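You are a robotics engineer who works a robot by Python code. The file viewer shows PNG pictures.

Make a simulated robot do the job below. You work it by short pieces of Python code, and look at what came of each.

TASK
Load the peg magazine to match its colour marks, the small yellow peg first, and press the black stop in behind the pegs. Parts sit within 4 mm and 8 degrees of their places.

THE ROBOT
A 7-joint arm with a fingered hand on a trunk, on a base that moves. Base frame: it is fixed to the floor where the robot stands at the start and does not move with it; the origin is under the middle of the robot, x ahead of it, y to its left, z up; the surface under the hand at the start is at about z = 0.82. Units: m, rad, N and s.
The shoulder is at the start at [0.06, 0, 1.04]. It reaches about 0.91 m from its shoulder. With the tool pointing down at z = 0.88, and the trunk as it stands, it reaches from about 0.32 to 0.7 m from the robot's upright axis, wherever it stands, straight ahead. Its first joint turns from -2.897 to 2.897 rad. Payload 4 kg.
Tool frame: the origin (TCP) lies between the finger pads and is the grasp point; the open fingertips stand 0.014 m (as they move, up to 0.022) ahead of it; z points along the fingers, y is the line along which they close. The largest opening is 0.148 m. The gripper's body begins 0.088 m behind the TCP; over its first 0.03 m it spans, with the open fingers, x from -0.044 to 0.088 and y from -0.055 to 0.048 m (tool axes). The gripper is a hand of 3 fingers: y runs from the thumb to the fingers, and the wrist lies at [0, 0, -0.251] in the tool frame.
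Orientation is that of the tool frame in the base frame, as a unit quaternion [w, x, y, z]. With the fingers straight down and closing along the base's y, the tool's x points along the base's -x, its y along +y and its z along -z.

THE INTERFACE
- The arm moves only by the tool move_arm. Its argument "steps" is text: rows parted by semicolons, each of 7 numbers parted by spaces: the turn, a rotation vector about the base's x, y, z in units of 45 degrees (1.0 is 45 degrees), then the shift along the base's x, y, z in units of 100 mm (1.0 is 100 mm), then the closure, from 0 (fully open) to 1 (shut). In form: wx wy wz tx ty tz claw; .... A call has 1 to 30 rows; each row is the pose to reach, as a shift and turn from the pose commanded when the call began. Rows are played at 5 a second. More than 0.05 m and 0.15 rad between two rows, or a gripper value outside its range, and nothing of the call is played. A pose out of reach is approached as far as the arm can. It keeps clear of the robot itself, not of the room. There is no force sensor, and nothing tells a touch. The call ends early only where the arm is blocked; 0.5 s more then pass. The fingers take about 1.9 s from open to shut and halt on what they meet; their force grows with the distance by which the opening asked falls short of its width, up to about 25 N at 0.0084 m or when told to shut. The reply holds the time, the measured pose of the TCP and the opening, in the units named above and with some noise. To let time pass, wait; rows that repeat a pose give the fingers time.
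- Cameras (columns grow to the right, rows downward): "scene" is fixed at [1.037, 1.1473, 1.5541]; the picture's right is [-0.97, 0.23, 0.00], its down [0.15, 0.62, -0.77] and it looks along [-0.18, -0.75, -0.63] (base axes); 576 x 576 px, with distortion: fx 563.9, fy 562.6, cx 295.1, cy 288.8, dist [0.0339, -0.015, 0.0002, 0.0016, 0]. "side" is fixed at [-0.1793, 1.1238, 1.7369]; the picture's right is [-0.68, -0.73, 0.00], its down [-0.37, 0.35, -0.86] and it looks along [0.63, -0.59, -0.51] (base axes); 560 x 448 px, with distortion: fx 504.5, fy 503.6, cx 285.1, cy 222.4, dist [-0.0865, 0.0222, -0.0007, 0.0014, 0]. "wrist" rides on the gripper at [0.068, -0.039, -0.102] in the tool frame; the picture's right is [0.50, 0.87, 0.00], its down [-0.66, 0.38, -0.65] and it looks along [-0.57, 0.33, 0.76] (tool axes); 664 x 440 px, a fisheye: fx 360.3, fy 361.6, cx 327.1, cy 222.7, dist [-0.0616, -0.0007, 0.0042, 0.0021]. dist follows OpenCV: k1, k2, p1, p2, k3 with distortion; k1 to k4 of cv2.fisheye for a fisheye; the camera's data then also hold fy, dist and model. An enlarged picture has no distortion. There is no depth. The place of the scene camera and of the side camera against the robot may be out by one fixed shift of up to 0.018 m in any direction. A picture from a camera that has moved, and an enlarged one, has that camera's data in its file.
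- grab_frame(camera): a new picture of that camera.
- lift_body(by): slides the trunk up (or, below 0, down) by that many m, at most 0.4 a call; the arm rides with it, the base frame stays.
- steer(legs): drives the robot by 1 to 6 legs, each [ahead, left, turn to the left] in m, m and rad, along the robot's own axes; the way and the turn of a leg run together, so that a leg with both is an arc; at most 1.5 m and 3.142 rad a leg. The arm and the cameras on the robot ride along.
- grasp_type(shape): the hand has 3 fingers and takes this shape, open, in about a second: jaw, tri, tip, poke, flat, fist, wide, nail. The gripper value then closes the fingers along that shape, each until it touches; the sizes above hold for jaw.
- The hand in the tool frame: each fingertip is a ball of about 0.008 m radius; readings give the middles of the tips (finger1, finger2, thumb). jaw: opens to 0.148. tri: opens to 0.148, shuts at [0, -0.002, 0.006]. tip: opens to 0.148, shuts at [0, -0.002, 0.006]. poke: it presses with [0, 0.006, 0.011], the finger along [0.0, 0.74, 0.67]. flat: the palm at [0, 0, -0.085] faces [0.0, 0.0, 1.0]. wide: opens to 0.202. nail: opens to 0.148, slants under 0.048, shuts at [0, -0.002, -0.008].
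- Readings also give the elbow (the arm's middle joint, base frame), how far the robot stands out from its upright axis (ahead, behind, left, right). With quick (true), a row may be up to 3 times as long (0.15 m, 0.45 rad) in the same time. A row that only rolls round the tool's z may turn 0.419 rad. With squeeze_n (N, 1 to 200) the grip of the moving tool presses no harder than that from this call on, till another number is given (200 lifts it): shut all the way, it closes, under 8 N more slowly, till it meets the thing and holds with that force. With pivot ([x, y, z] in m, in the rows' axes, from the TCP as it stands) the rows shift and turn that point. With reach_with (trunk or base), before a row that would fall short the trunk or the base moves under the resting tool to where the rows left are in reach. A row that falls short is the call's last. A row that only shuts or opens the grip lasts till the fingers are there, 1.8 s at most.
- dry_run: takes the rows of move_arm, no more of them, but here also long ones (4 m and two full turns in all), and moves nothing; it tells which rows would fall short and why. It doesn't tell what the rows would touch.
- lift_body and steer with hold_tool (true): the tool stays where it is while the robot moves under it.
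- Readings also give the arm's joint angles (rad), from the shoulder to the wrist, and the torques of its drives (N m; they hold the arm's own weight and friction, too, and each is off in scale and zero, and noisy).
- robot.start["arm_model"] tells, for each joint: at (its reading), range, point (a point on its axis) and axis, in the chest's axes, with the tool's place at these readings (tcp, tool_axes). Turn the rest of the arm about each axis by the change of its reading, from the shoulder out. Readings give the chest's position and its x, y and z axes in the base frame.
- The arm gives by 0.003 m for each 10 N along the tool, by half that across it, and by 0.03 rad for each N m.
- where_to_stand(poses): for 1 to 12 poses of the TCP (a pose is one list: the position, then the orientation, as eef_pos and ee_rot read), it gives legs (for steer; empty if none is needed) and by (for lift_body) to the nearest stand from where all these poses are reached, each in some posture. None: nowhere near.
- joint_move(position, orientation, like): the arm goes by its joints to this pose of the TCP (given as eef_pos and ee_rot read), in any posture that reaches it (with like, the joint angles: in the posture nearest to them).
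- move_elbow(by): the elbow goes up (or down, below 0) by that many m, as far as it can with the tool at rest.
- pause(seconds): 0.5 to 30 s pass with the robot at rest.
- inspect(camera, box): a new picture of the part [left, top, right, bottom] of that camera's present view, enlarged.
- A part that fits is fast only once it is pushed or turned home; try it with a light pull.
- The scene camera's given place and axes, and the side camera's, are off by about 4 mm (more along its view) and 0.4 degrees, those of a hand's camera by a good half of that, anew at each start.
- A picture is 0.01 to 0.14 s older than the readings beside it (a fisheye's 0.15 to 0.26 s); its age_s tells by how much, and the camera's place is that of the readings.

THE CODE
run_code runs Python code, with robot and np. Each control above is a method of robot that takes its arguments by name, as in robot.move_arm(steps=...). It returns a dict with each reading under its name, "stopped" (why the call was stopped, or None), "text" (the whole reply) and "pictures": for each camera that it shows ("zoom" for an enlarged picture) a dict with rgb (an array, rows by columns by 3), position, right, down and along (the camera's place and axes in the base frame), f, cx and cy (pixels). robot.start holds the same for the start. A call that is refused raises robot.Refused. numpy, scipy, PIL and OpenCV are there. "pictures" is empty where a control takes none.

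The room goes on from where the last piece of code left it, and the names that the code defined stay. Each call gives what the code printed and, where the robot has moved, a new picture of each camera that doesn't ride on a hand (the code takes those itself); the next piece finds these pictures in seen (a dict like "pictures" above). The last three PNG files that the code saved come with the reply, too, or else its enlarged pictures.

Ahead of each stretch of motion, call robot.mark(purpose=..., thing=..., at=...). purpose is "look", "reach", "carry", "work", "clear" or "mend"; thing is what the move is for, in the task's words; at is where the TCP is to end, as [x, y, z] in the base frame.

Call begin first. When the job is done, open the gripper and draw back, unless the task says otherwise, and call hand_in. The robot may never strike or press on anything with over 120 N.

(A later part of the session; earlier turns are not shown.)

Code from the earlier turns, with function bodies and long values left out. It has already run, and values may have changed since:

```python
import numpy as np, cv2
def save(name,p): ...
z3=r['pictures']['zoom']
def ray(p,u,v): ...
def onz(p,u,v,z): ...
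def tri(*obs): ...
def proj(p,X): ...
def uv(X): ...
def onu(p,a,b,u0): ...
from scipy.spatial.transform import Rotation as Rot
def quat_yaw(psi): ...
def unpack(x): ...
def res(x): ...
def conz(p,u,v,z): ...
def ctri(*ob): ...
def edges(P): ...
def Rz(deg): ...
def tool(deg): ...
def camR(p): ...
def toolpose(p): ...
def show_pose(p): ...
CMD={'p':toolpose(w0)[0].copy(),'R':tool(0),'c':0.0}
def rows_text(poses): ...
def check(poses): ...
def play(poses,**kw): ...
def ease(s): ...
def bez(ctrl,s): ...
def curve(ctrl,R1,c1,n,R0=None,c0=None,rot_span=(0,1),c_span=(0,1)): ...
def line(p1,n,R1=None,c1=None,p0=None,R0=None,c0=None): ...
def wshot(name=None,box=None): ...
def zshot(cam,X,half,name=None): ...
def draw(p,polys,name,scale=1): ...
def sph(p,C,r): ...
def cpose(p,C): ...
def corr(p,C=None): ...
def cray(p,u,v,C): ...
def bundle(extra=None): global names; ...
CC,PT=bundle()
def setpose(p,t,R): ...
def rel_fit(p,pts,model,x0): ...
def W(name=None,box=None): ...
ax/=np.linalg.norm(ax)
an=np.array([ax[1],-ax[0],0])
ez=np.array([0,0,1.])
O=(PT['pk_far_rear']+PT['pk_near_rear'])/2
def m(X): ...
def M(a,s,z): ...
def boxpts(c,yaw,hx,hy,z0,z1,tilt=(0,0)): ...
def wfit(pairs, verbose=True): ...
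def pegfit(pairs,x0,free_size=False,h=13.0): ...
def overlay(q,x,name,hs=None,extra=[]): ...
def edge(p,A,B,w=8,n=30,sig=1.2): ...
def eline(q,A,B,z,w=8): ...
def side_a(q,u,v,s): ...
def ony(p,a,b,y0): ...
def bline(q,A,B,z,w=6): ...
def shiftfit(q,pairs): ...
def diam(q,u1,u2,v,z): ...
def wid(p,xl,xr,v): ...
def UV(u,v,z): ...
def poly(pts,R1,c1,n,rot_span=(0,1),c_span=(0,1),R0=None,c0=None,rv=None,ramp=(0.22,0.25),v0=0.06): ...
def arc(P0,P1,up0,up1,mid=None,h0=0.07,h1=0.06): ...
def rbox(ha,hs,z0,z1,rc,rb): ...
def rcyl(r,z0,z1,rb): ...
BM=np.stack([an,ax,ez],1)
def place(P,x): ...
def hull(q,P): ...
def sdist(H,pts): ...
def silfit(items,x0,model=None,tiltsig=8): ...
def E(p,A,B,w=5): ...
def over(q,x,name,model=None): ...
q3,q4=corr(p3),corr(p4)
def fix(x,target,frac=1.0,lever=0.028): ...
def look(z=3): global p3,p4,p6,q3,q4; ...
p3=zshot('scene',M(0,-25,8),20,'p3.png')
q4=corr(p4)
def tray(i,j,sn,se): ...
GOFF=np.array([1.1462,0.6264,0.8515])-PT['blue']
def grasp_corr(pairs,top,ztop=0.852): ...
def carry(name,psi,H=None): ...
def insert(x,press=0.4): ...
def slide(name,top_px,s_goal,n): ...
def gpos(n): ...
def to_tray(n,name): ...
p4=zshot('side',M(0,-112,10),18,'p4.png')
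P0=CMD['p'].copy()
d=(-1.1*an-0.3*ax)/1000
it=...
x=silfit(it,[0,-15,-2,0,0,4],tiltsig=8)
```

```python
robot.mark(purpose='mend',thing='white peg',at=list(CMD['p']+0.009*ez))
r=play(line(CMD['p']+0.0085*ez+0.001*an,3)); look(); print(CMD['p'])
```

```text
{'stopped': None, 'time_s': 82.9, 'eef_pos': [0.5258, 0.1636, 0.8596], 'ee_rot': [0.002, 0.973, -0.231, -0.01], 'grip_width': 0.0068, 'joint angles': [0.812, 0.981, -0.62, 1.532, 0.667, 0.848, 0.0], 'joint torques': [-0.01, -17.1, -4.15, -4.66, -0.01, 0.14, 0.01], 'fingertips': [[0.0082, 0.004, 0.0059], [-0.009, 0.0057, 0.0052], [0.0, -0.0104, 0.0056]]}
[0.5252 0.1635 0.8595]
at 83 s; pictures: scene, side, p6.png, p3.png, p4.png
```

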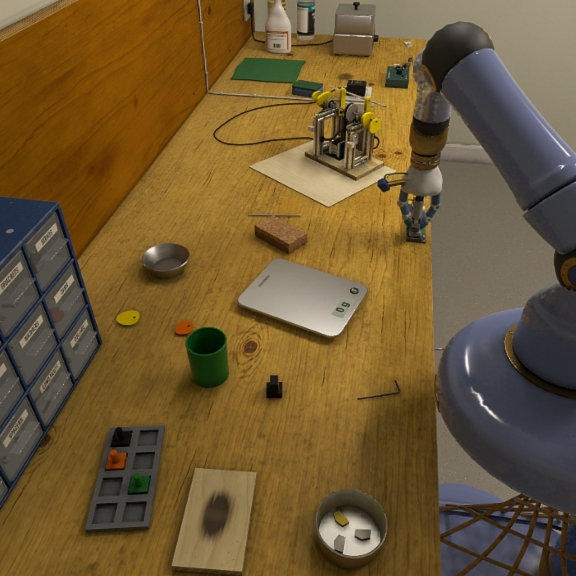

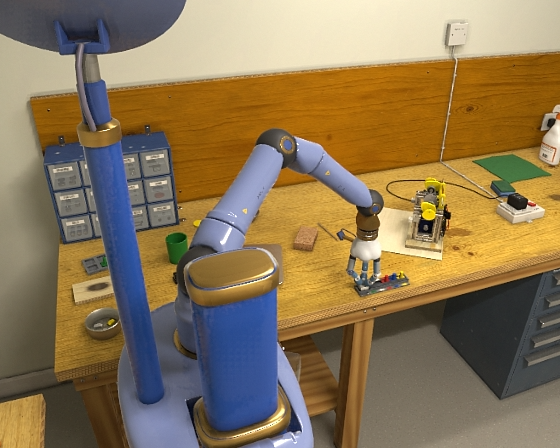

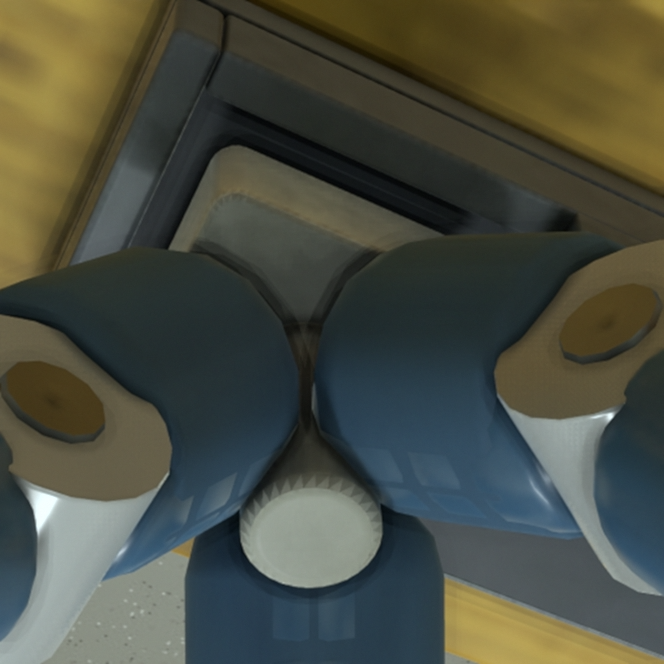

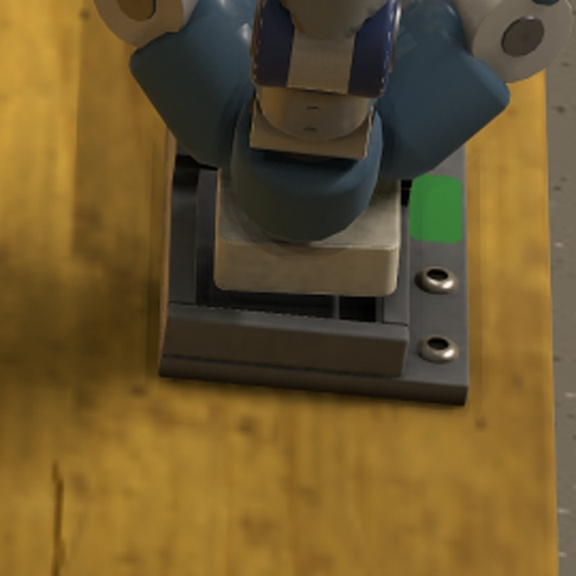

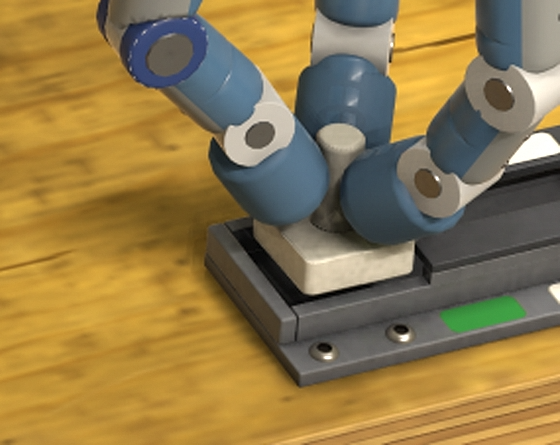

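```python
it=[(q3,'b',E(p3,(230,291),(380,296),4)),(q3,'b',E(p3,(214,278),(217,200),4)),(q3,'b',E(p3,(397,284),(400,250),4)),
    (q4,'b',E(p4,(318,294),(404,275),4)),(q4,'b',E(p4,(259,244),(301,288),4)),(q4,'b',E(p4,(414,246),(414,266),3)),(q4,'s',[(317,138),(341,124),(365,138)])]
x=silfit(it,[0,-15,2,0,0,0],tiltsig=6)
over(q3,x,'p3.png');over(q4,x,'p4.png')
```

```text
a,s,z,yaw,tilt_a,tilt_s [ -1.84 -15.47   1.56   0.3    0.88   3.06] sd [0.09 0.12 0.12 0.38 0.39 0.51] res mm [ 0.14  0.12  0.12 -0.05  0.11  0.05 -0.24 -0.22 -0.    0.03  0.07  0.03 -0.23 -0.11 -0.1 ]
at 83 s; pictures: p3.png, p4.png
```

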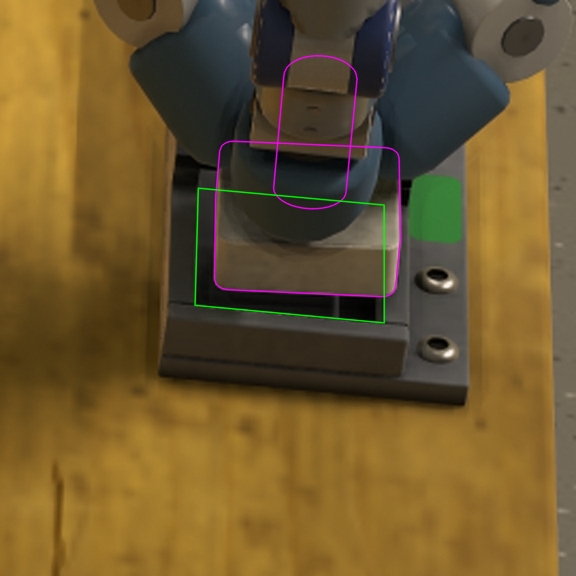

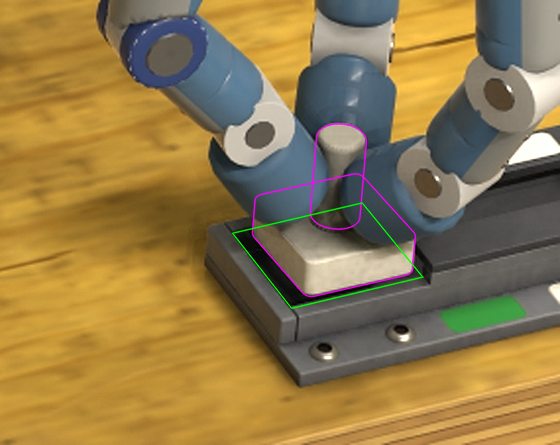

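```python
P0=CMD['p'].copy()
r=play([(P0+(a*an+z*ez)/1000,CMD['R'],1.0) for a,z in ((0.3,-1.9),(1.3,-2.3),(2.4,-2.5),(2.7,-3.2),(2.4,-4.8))]); look()
```

```text
{'stopped': None, 'time_s': 84.2, 'eef_pos': [0.5274, 0.1628, 0.8538], 'ee_rot': [0.002, 0.973, -0.231, -0.01], 'grip_width': 0.0068, 'joint angles': [0.813, 0.991, -0.614, 1.527, 0.67, 0.841, 0.002], 'joint torques': [0.34, -17.42, -3.91, -4.28, 0.04, 0.01, -0.04], 'fingertips': [[0.0082, 0.004, 0.0059], [-0.009, 0.0057, 0.0052], [0.0, -0.0104, 0.0056]]}
at 84 s; pictures: scene, side, p6.png, p3.png, p4.png
```

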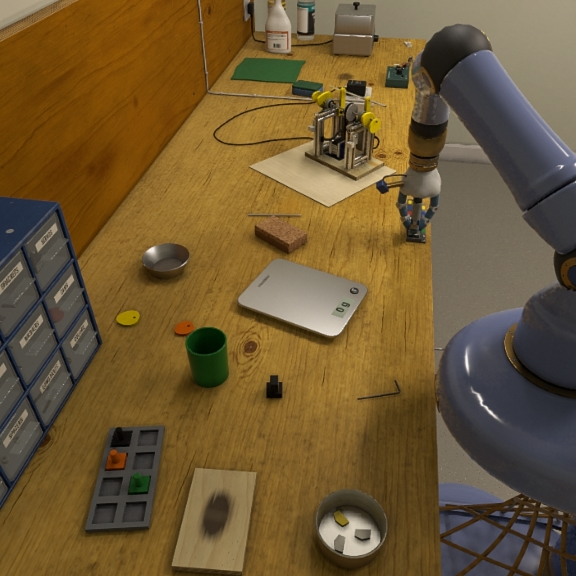

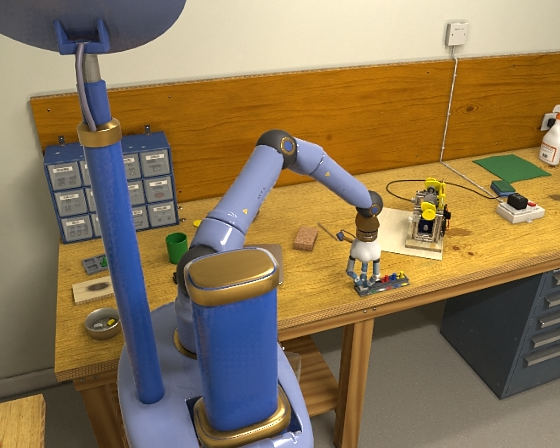

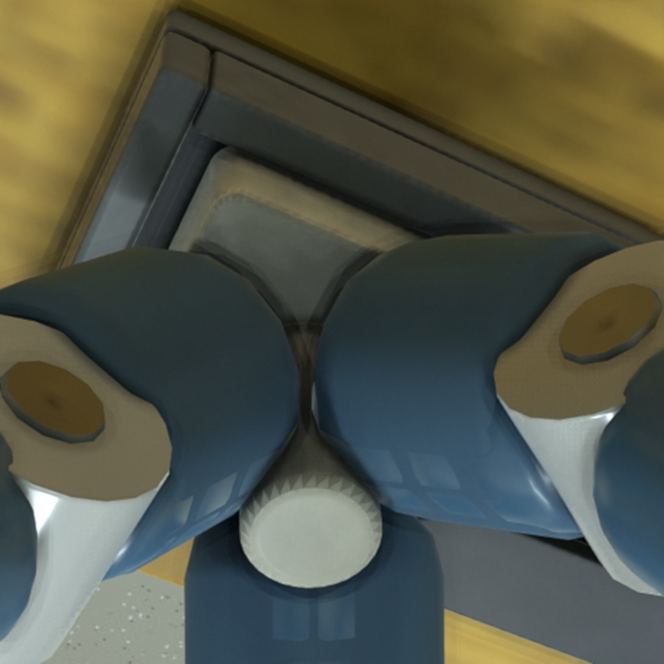

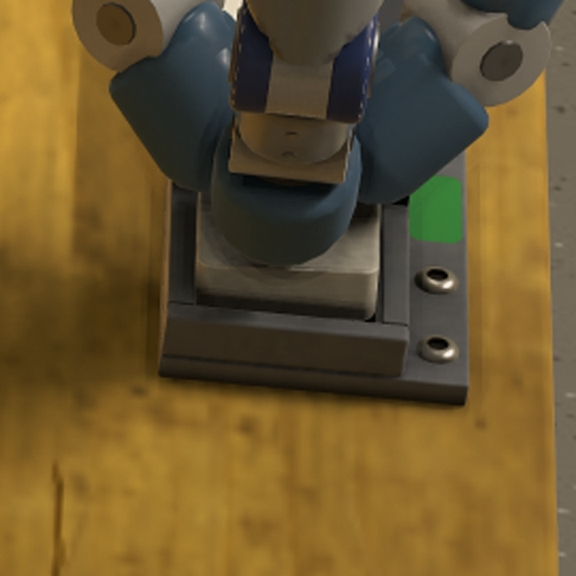

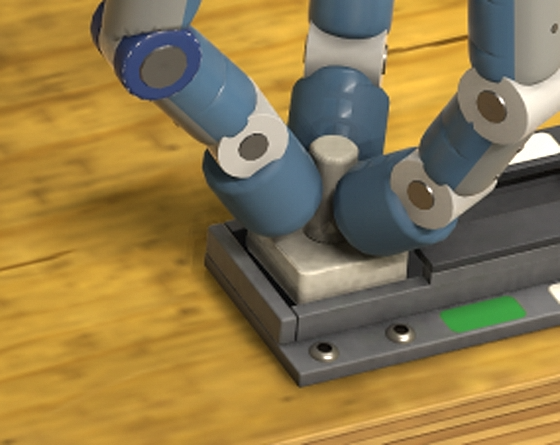

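```python
T,RT=fix([0.5,-15.4,-2.8,0.2,0.5,3.0],[0,-15.4,-6.9])
r=play(line(T,3,R1=RT)); look(); print(CMD['p'])
```

```text
{'stopped': None, 'time_s': 85.1, 'eef_pos': [0.525, 0.1638, 0.8522], 'ee_rot': [0.008, 0.972, -0.234, 0.016], 'grip_width': 0.0071, 'joint angles': [0.857, 0.97, -0.574, 1.56, 0.714, 0.805, -0.058], 'joint torques': [0.57, -17.09, -3.39, -4.1, 0.1, 0.04, -0.05], 'fingertips': [[0.0082, 0.004, 0.0059], [-0.009, 0.0057, 0.0052], [0.0, -0.0104, 0.0056]]}
[0.5257 0.1636 0.8506]
at 85 s; pictures: scene, side, p6.png, p3.png, p4.png
```

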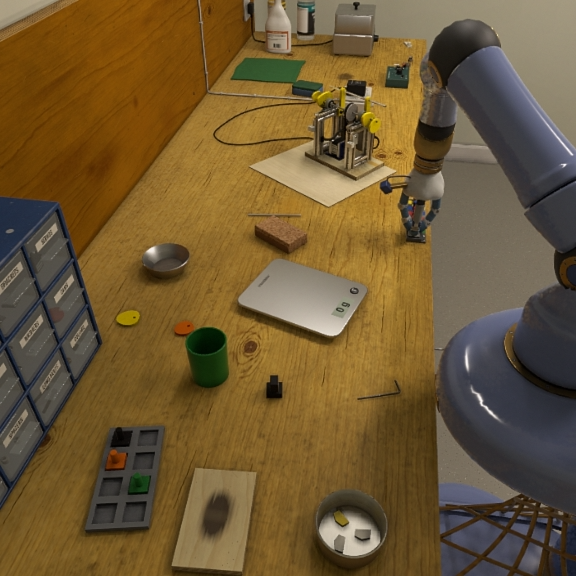

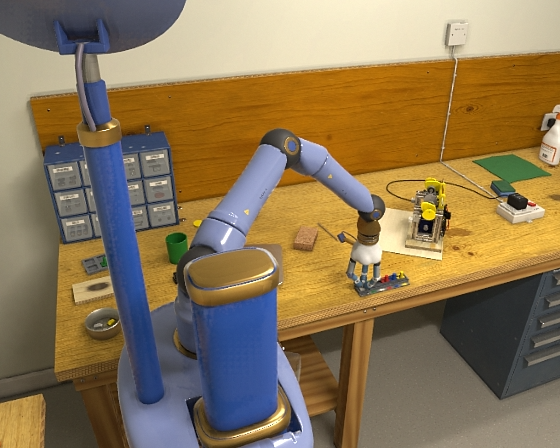

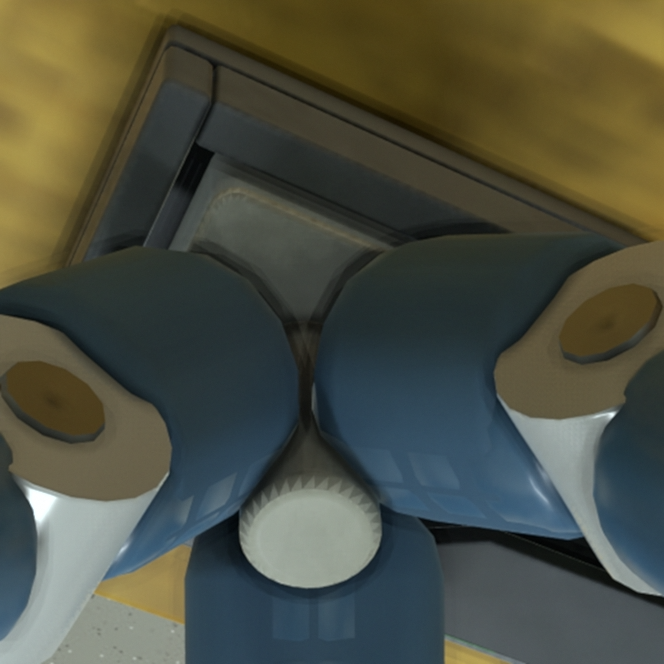

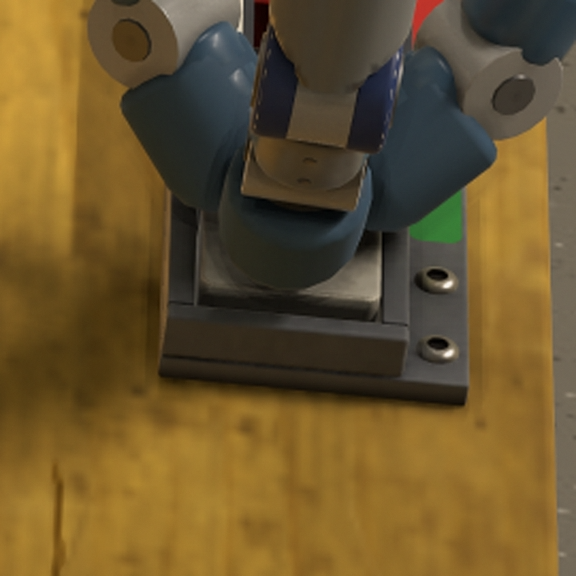

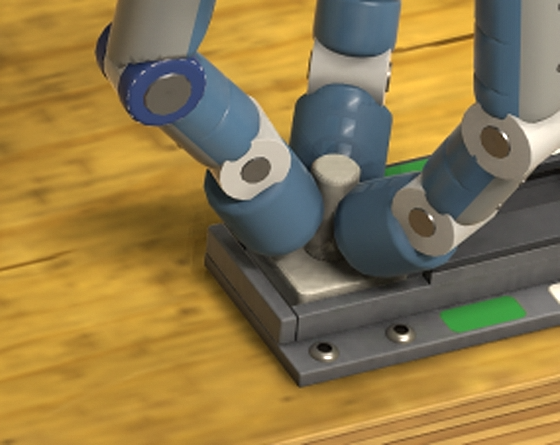

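```python
def slide(name,top_px,s_goal,n,da=-0.3,dz=0):
    s_now=m(onz(q4,*top_px,O[2]+0.0234)); print('now',s_now)
    P0=CMD['p']+dz*ez/1000; P1=P0+((s_goal-s_now[1])*ax+da*an)/1000
    robot.mark(purpose='work',thing=name,at=list(P1))
    return play(poly([P0,P1],CMD['R'],1.0,n,ramp=(0.45,0.3),v0=0.15))
r=slide('white peg',(337,168),-68.2,8,dz=-0.3)
p6=W('p6.png',[262,125,392,255]); p4=zshot('side',M(0,-95,10),22,'p4.png'); t1=zshot('scene',PT['green']+[0.015,-0.01,-0.02],60,'t1.png')
```

```text
now [ -0.71 -15.53  23.4 ]
{'stopped': None, 'time_s': 87.1, 'eef_pos': [0.5045, 0.1148, 0.8507], 'ee_rot': [0.01, 0.972, -0.233, 0.016], 'grip_width': 0.008, 'joint angles': [0.941, 1.084, -0.581, 1.307, 0.688, 0.925, -0.007], 'joint torques': [0.72, -18.97, -3.93, -4.6, 0.08, -0.35, -0.05], 'fingertips': [[0.0086, 0.0041, 0.0048], [-0.009, 0.0057, 0.0052], [0.0, -0.0104, 0.0056]]}
at 87 s; pictures: scene, side, p6.png, p4.png, t1.png
```

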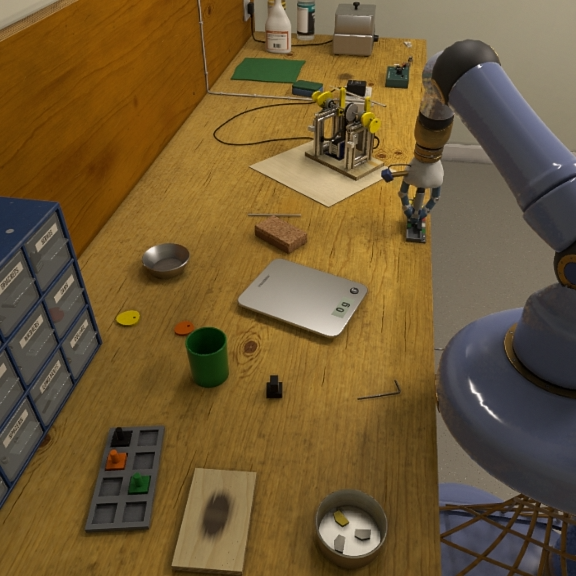

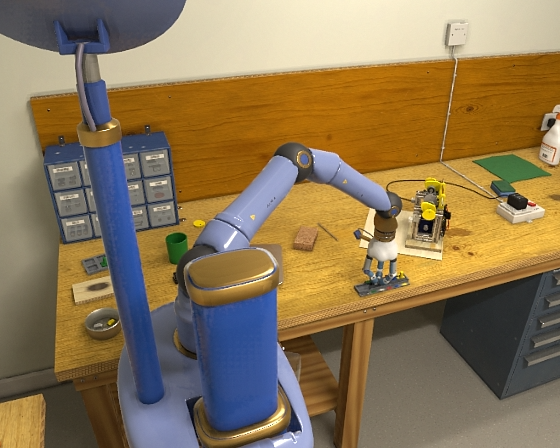

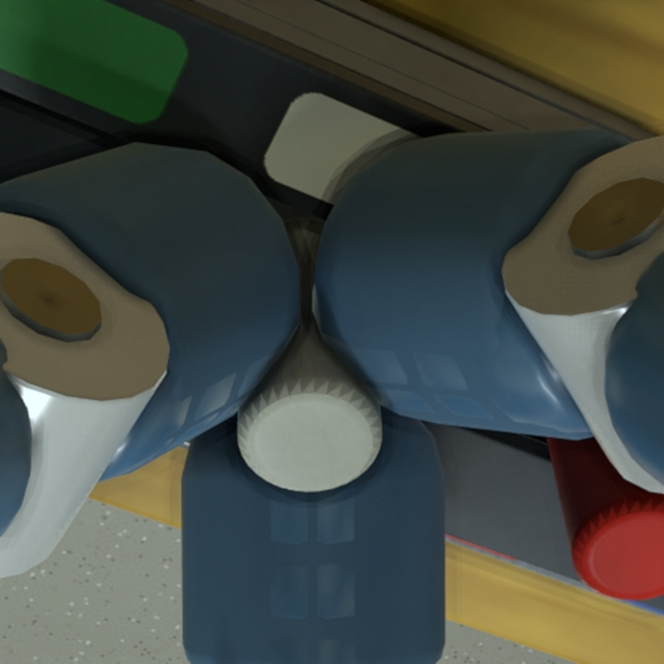

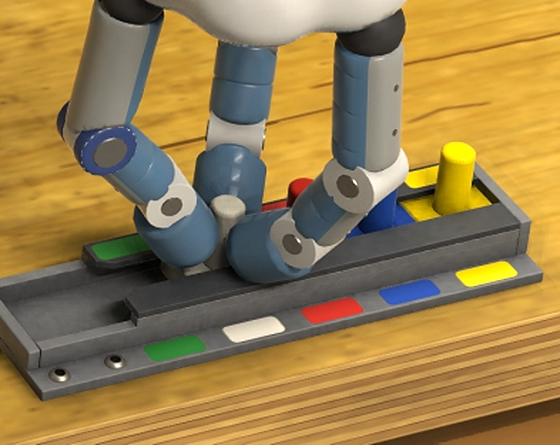

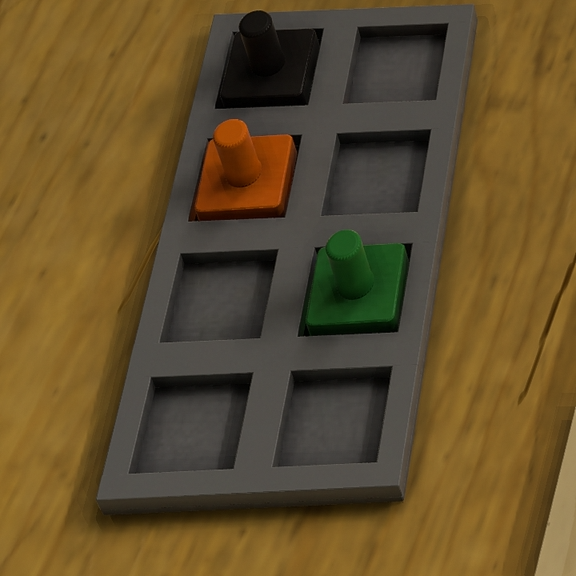

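```python
print('white',m(onz(corr(p4),227,205,O[2]+0.0234)))
zg=PT['green'][2]
gn=conz(t1,343,243,zg); go_=conz(z3,317,291,zg); print('green moved',gn-go_)
for a,b in [((70,548),(97,500)),((374,537),(405,486)),((452,54),(475,5))]: print('tray corner moved',conz(t1,*b,0.827)-conz(z3,*a,0.827))
PT['green_old']=PT['green'].copy(); PT['green']=PT['green']+(gn-go_)
def gpos(n): P=PT[n]+GOFF+[0.0013,0.0006,0]; P[2]=0.8517; return P
r=to_tray('green',('white peg','green peg'))
g3=W('g3.png',[262,125,392,255]); g0=W('g0.png',[212,65,442,295]); p4=zshot('side',M(0,-95,10),22,'p4.png')
```

```text
white [ -0.34 -67.6   23.4 ]
green moved [-0.0007  0.     -0.    ]
tray corner moved [-0.0009  0.0001 -0.    ]
tray corner moved [-0.0021 -0.0005  0.    ]
tray corner moved [ 0.0002 -0.0006  0.    ]
{'stopped': None, 'time_s': 88.6, 'eef_pos': [0.5036, 0.114, 0.85], 'ee_rot': [0.011, 0.972, -0.233, 0.015], 'grip_width': 0.0257, 'joint angles': [0.941, 1.084, -0.579, 1.307, 0.689, 0.922, -0.007], 'joint torques': [0.65, -18.57, -3.49, -4.89, 0.15, -0.02, -0.05], 'fingertips': [[0.0122, 0.0067, 0.0024], [-0.0142, 0.0083, 0.0036], [-0.0006, -0.0172, 0.0037]]}
[np.float64(0.04229601821276764), 0.1322317361296847]
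{'stopped': None, 'time_s': 94.7, 'eef_pos': [1.1559, 0.667, 0.8519], 'ee_rot': [-0.001, 0.772, 0.636, 0.0], 'grip_width': 0.0254, 'joint angles': [-0.414, 1.162, -0.178, 0.967, 0.194, 1.026, 0.066], 'joint torques': [0.37, -21.06, -1.11, -5.57, 0.05, 0.0, -0.05], 'fingertips': [[0.0168, 0.0096, 0.0059], [-0.0171, 0.0106, 0.0058], [0.0008, -0.0196, 0.0062]]}
at 95 s; pictures: scene, side, g3.png, g0.png, p4.png
```

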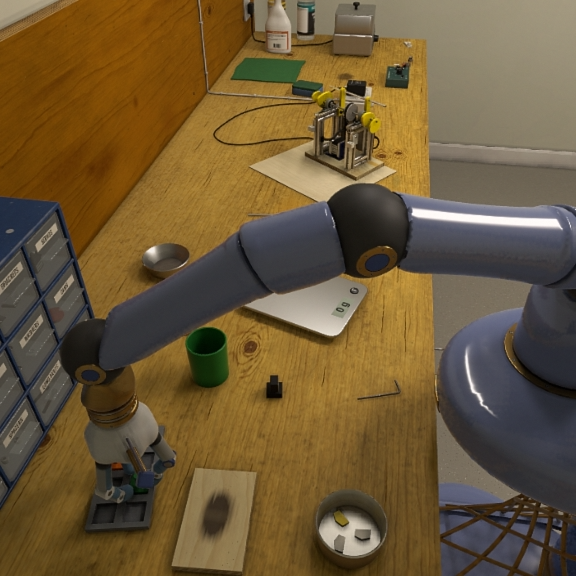

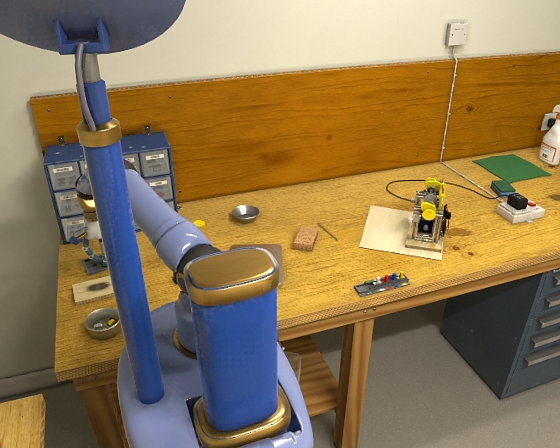

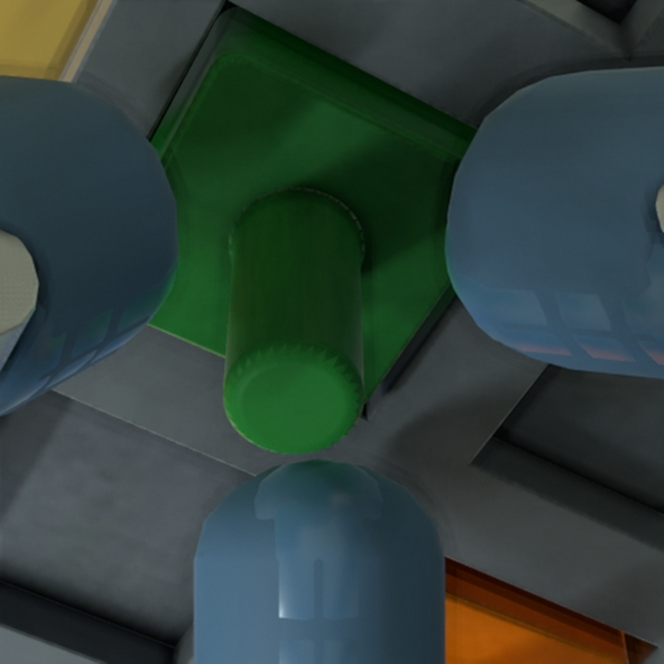

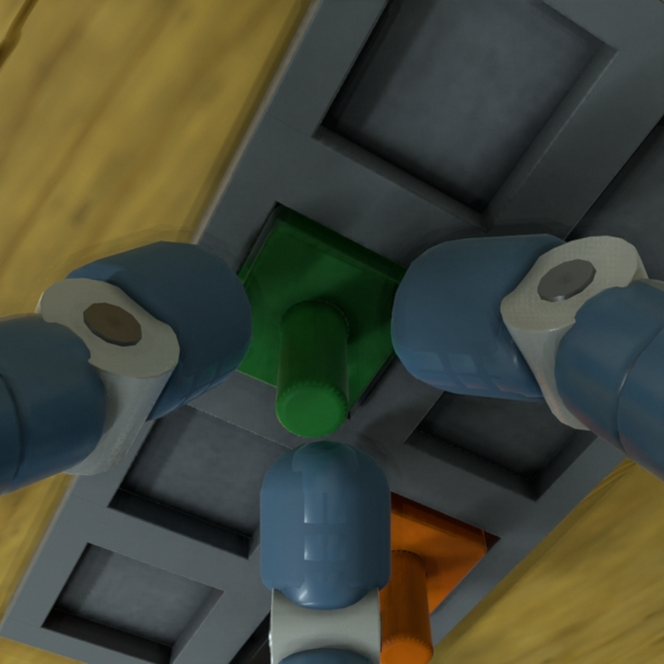

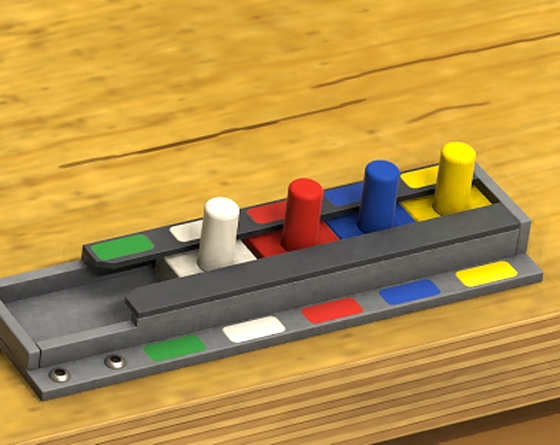

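```python
TE=np.array([np.cos(np.radians(79.8)),np.sin(np.radians(79.8)),0]); TN=np.array([TE[1],-TE[0],0])
d=grasp_corr([(g0,tray(0,1,-1,1),277,201),(g0,tray(0,2,-1,-1),312,136),(g0,tray(0,2,1,1),618,50),(g0,tray(1,1,-1,-1),404,442),(g0,tray(1,1,1,-1),536,501),(g0,tray(1,0,1,1),499,537),(g0,tray(0,0,-1,-1),107,505),(g0,tray(0,0,1,-1),249,559),(g0,tray(0,-1,-1,1),88,542),(g0,tray(0,-1,1,1),224,591),(g3,tray(1,1,-1,-1),469,464)],(g3,293,399))
e=bline(corr(g3),(156,328),(222,356),0.8315,4);e=bline(corr(g3),(372,395),(446,291),0.8315,4)
l,r_=wid(g3,223,363,399);print(l,r_,r_-l)
```

```text
off [0.0014 0.0002 0.0027] res [-2.2 -0.5 -0.7 -0.9 -3.9 -1.1 -1.1  0.2  0.2  0.   5.   0.2  2.1  3.1 -0.6 -0.1  0.8  0.7  2.8  0.5  0.7 -1. ]
rel [-0.0016 -0.0002  0.0024] move [-0.0014 -0.0005 -0.0019]
0.07 [1.1443 0.6551 0.8315] [1.1502 0.6541 0.8315] 80.81
0.13 [1.1633 0.6542 0.8315] [1.1654 0.666  0.8315] 79.94
222.87200128904317 367.8718085553297 144.99980726628655
at 95 s; pictures: none, as the robot has not moved
```

```python
G=CMD['p']+np.array([-0.0013,-0.0005,-0.0012])
r=play([(G,CMD['R'],0.85),(G,CMD['R'],0.87),(G,CMD['R'],1.0)],squeeze_n=12)
g4=W('g4.png',[262,125,392,255])
```

```text
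{'stopped': None, 'time_s': 96.8, 'eef_pos': [1.1539, 0.6659, 0.8495], 'ee_rot': [0.0, 0.772, 0.636, 0.001], 'grip_width': 0.0065, 'joint angles': [-0.412, 1.161, -0.178, 0.976, 0.194, 1.019, 0.065], 'joint torques': [0.15, -20.61, -1.14, -5.91, 0.07, 0.06, -0.01], 'fingertips': [[0.0092, 0.0063, 0.0059], [-0.0084, 0.0038, 0.0064], [-0.0007, -0.0102, 0.0058]]}
at 97 s; pictures: scene, side, g4.png
```

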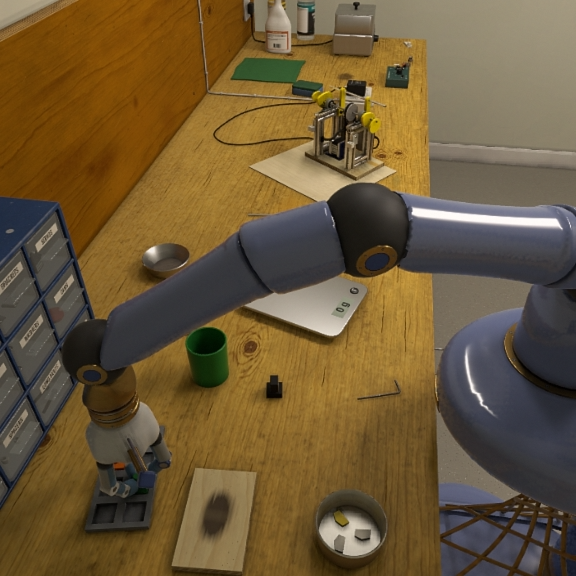

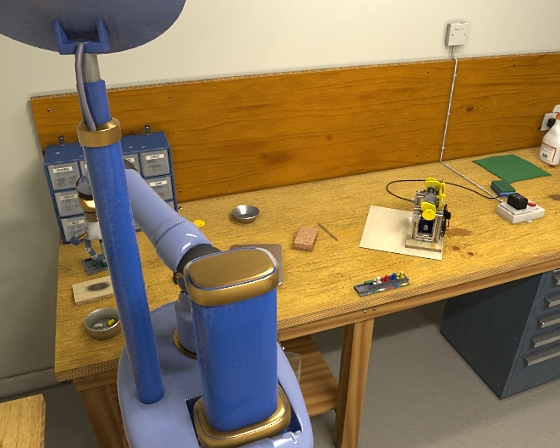

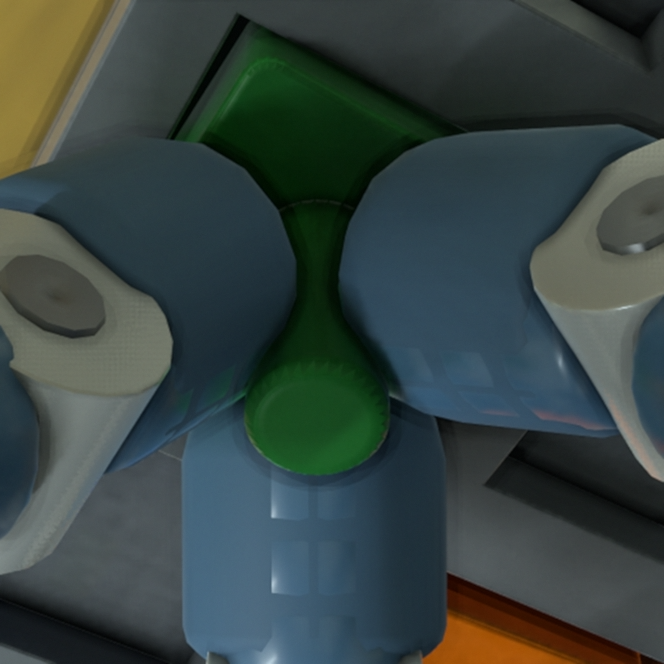

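```python
HP3=M(-0.9,-16.2,0); HP3[2]=0.866
r=carry('green peg',-204.2); look()
```

```text
[np.float64(0.043787915373625516), 0.12955266843991053]
{'stopped': None, 'time_s': 102.4, 'eef_pos': [0.5243, 0.1637, 0.8666], 'ee_rot': [0.0, 0.978, -0.21, -0.003], 'grip_width': 0.006, 'joint angles': [0.831, 0.958, -0.604, 1.541, 0.656, 0.853, -0.051], 'joint torques': [0.23, -17.6, -3.84, -4.25, 0.08, -0.01, -0.06], 'fingertips': [[0.0093, 0.0047, 0.0049], [-0.0086, 0.0038, 0.0045], [-0.0007, -0.0102, 0.0058]]}
at 102 s; pictures: scene, side, p6.png, p3.png, p4.png
```

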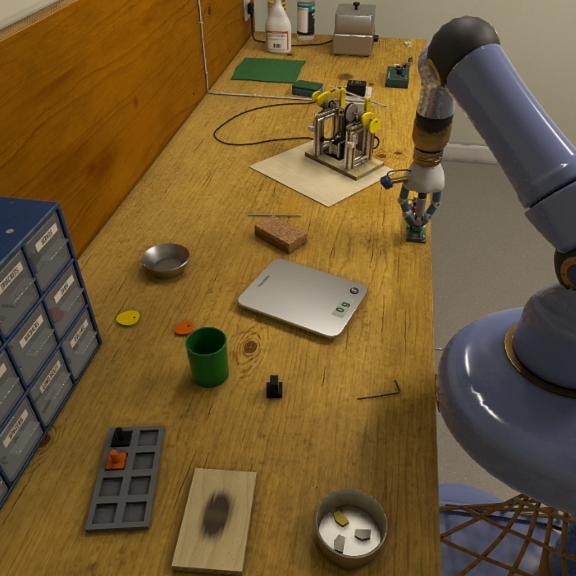

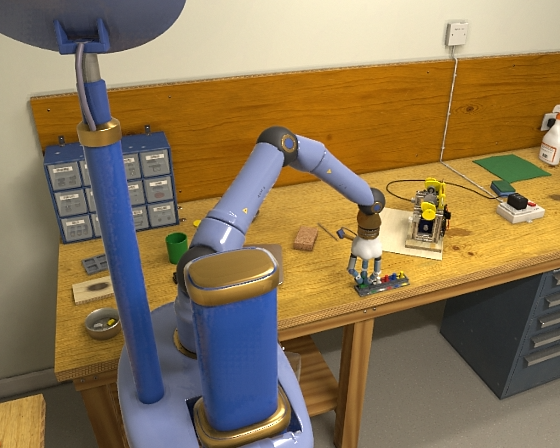

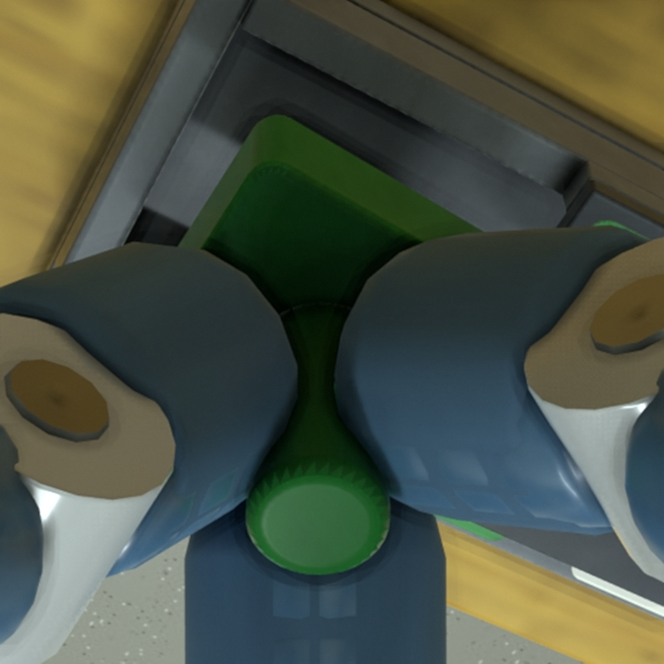

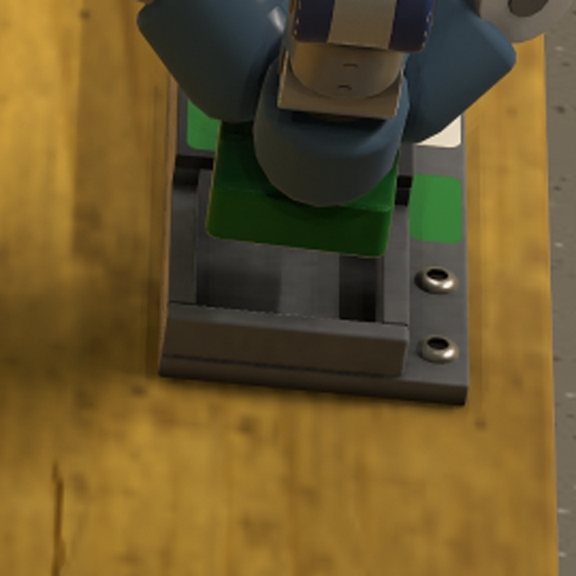

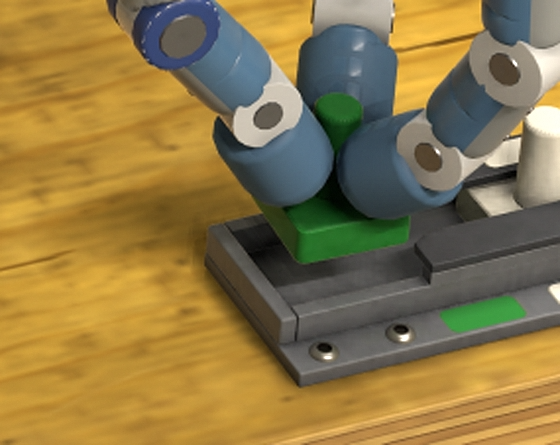

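```python
it=[(q3,'b',E(p3,(222,238),(370,256),4)),(q3,'b',E(p3,(207,222),(214,170),4)),(q3,'b',E(p3,(388,245),(393,212),4)),
    (q4,'b',E(p4,(312,262),(400,243),4)),(q4,'b',E(p4,(263,215),(295,255),4)),(q4,'b',E(p4,(409,218),(409,234),3)),(q4,'s',[(315,108),(338,94),(361,108)])]
x=silfit(it,[0,-15,8,0,0,0],tiltsig=2)
wf=wfit([(p6,(13.6,0,0),242,28),(p6,(13.6,-31,0),561,196),(p6,(17.1,-31,5.6),595,188)])
q6=wf(p6)
print('far wall');eline(q6,(262,39),(540,185),0,4)
print('peg far');eline(q6,(296,122),(462,222),x[2],4);print('peg rear');eline(q6,(252,129),(185,236),x[2],4)
over(q3,x,'p3.png');over(q4,x,'p4.png');over(q6,x,'p6.png')
```

```text
a,s,z,yaw,tilt_a,tilt_s [ -0.24 -14.86   9.9   -3.48  -0.87  -0.32] sd [0.1  0.12 0.12 0.48 0.37 0.51] res mm [-0.04 -0.38 -0.18 -0.16 -0.18 -0.32  0.04 -0.22  0.17 -0.02 -0.23  0.14 -0.43 -0.41 -0.36]
wfit [ 0.      0.002  -0.0007 -0.0015 -0.0022 -0.0028] 3.368620203635712
far wall
[261.9  39.2] [540.4 184.3] 0.22 -> [13.47 -1.85] [ 13.42 -28.82] ang -0.11
peg far
[296.5 121.1] [463.3 219.8] 0.1 -> [12.65 -5.59] [ 11.55 -21.46] ang -3.97
peg rear
[251.9 128.9] [184.2 235.5] 0.12 -> [10.41 -2.82] [-0.49 -2.14] ang -3.57
at 102 s; pictures: p3.png, p4.png, p6.png
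```

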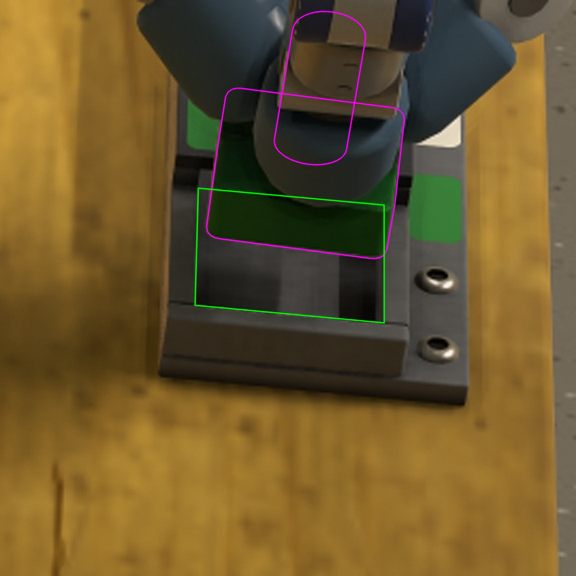

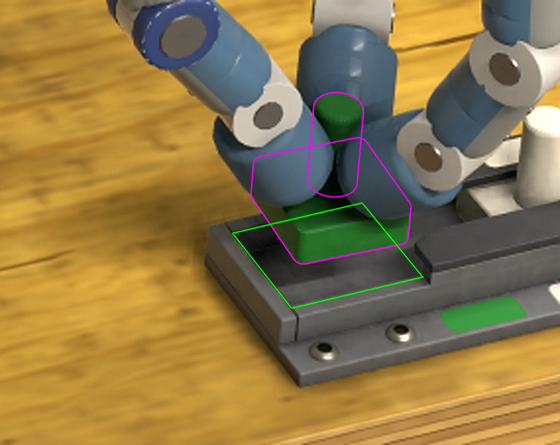

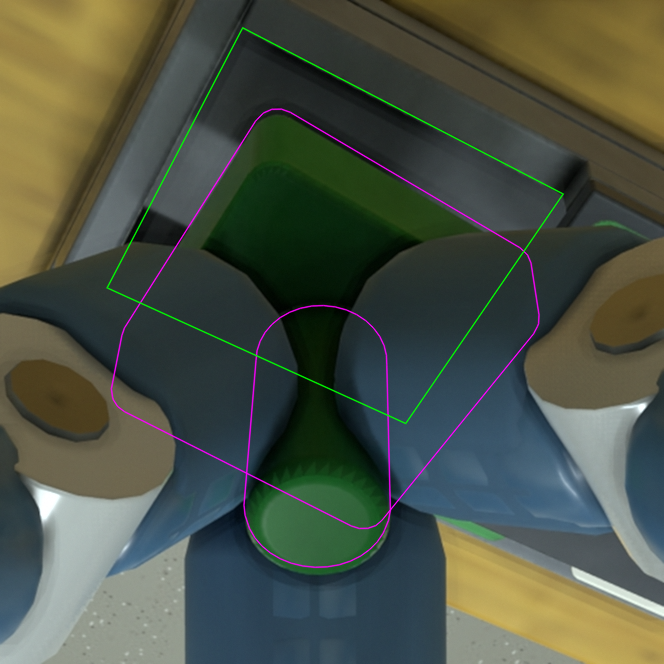

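```python
def Rl(x): return Rot.from_rotvec(BM@(Rot.from_rotvec(np.radians([x[4],x[5],0]))*Rz(x[3])).as_rotvec())
def handfor(x,y,lever=0.029):
    arm=Rl(x).apply([0,0,lever]); Rc=Rl(y)*Rl(x).inv()
    return CMD['p']-arm+BM@(np.array(y[:3],float)-np.array(x[:3]))/1000+Rc.apply(arm), Rc*CMD['R']
x=[-0.2,-14.9,9.8,-3.7,-0.3,-0.3]
seq=[(-0.7,-15.1,7.0,-1.8,0,1.3),(-1.2,-15.4,3.0,0,0,3.0),(-1.2,-15.5,0.3,0,0,3.5),(-0.2,-15.5,-0.7,0,0,3.5),(0.9,-15.5,-1.3,0,0,3.5),(0.7,-15.5,-3.2,0,0,3.0),(0.3,-15.5,-5.5,0,0,1.2),(0,-15.5,-6.8,0,0,0)]
r=play([(*handfor(x,y),1.0) for y in seq]); look(); print(CMD['p'])
```

```text
{'stopped': None, 'time_s': 104.3, 'eef_pos': [0.5241, 0.1633, 0.8505], 'ee_rot': [-0.002, 0.984, -0.178, -0.002], 'grip_width': 0.006, 'joint angles': [0.853, 0.986, -0.571, 1.527, 0.651, 0.831, -0.11], 'joint torques': [0.26, -17.85, -3.54, -4.25, 0.09, 0.05, -0.04], 'fingertips': [[0.0093, 0.0047, 0.0049], [-0.0086, 0.0038, 0.0045], [-0.0007, -0.0102, 0.0058]]}
[0.5238 0.1638 0.8494]
at 104 s; pictures: scene, side, p6.png, p3.png, p4.png
```

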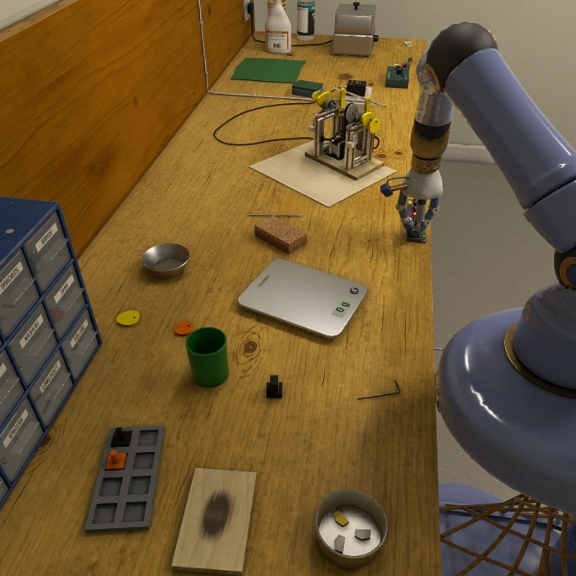

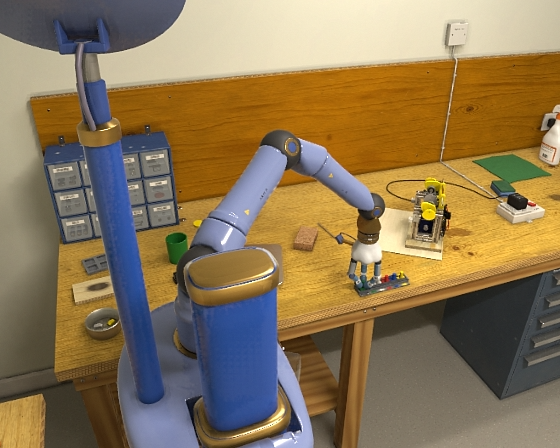

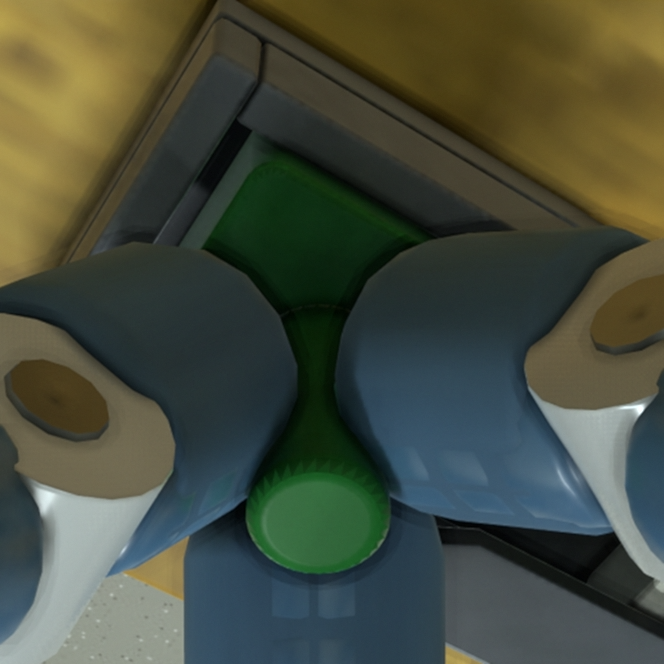

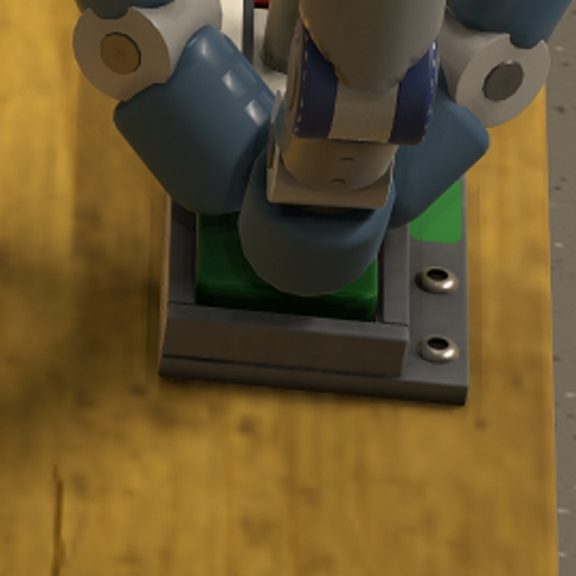

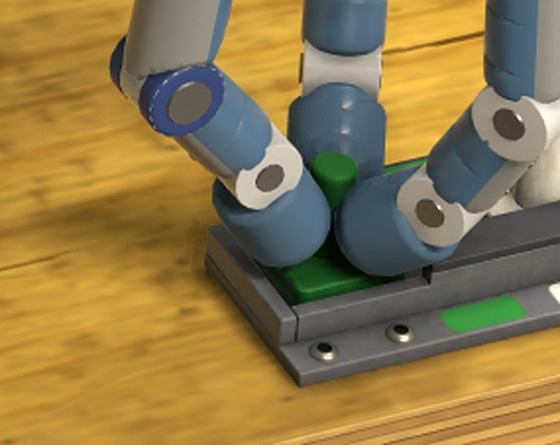

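```python
r=slide('green peg',(333,167),-42.6,6,da=-0.2,dz=-0.55)
p6=W('p6.png',[262,125,392,255]); p4=zshot('side',M(0,-80,10),26,'p4.png'); p3=zshot('scene',M(0,-25,8),20,'p3.png')
```

```text
now [ -0.11 -14.9   23.4 ]
{'stopped': None, 'time_s': 105.8, 'eef_pos': [0.5127, 0.1393, 0.8507], 'ee_rot': [-0.005, 0.984, -0.179, -0.002], 'grip_width': 0.0075, 'joint angles': [0.901, 1.047, -0.572, 1.388, 0.637, 0.904, -0.084], 'joint torques': [-0.09, -16.46, -2.87, -4.29, 0.35, -0.5, -0.05], 'fingertips': [[0.0093, 0.0047, 0.0049], [-0.0069, 0.004, 0.0051], [0.0006, -0.0107, 0.0045]]}
at 106 s; pictures: scene, side, p6.png, p4.png, p3.png
```

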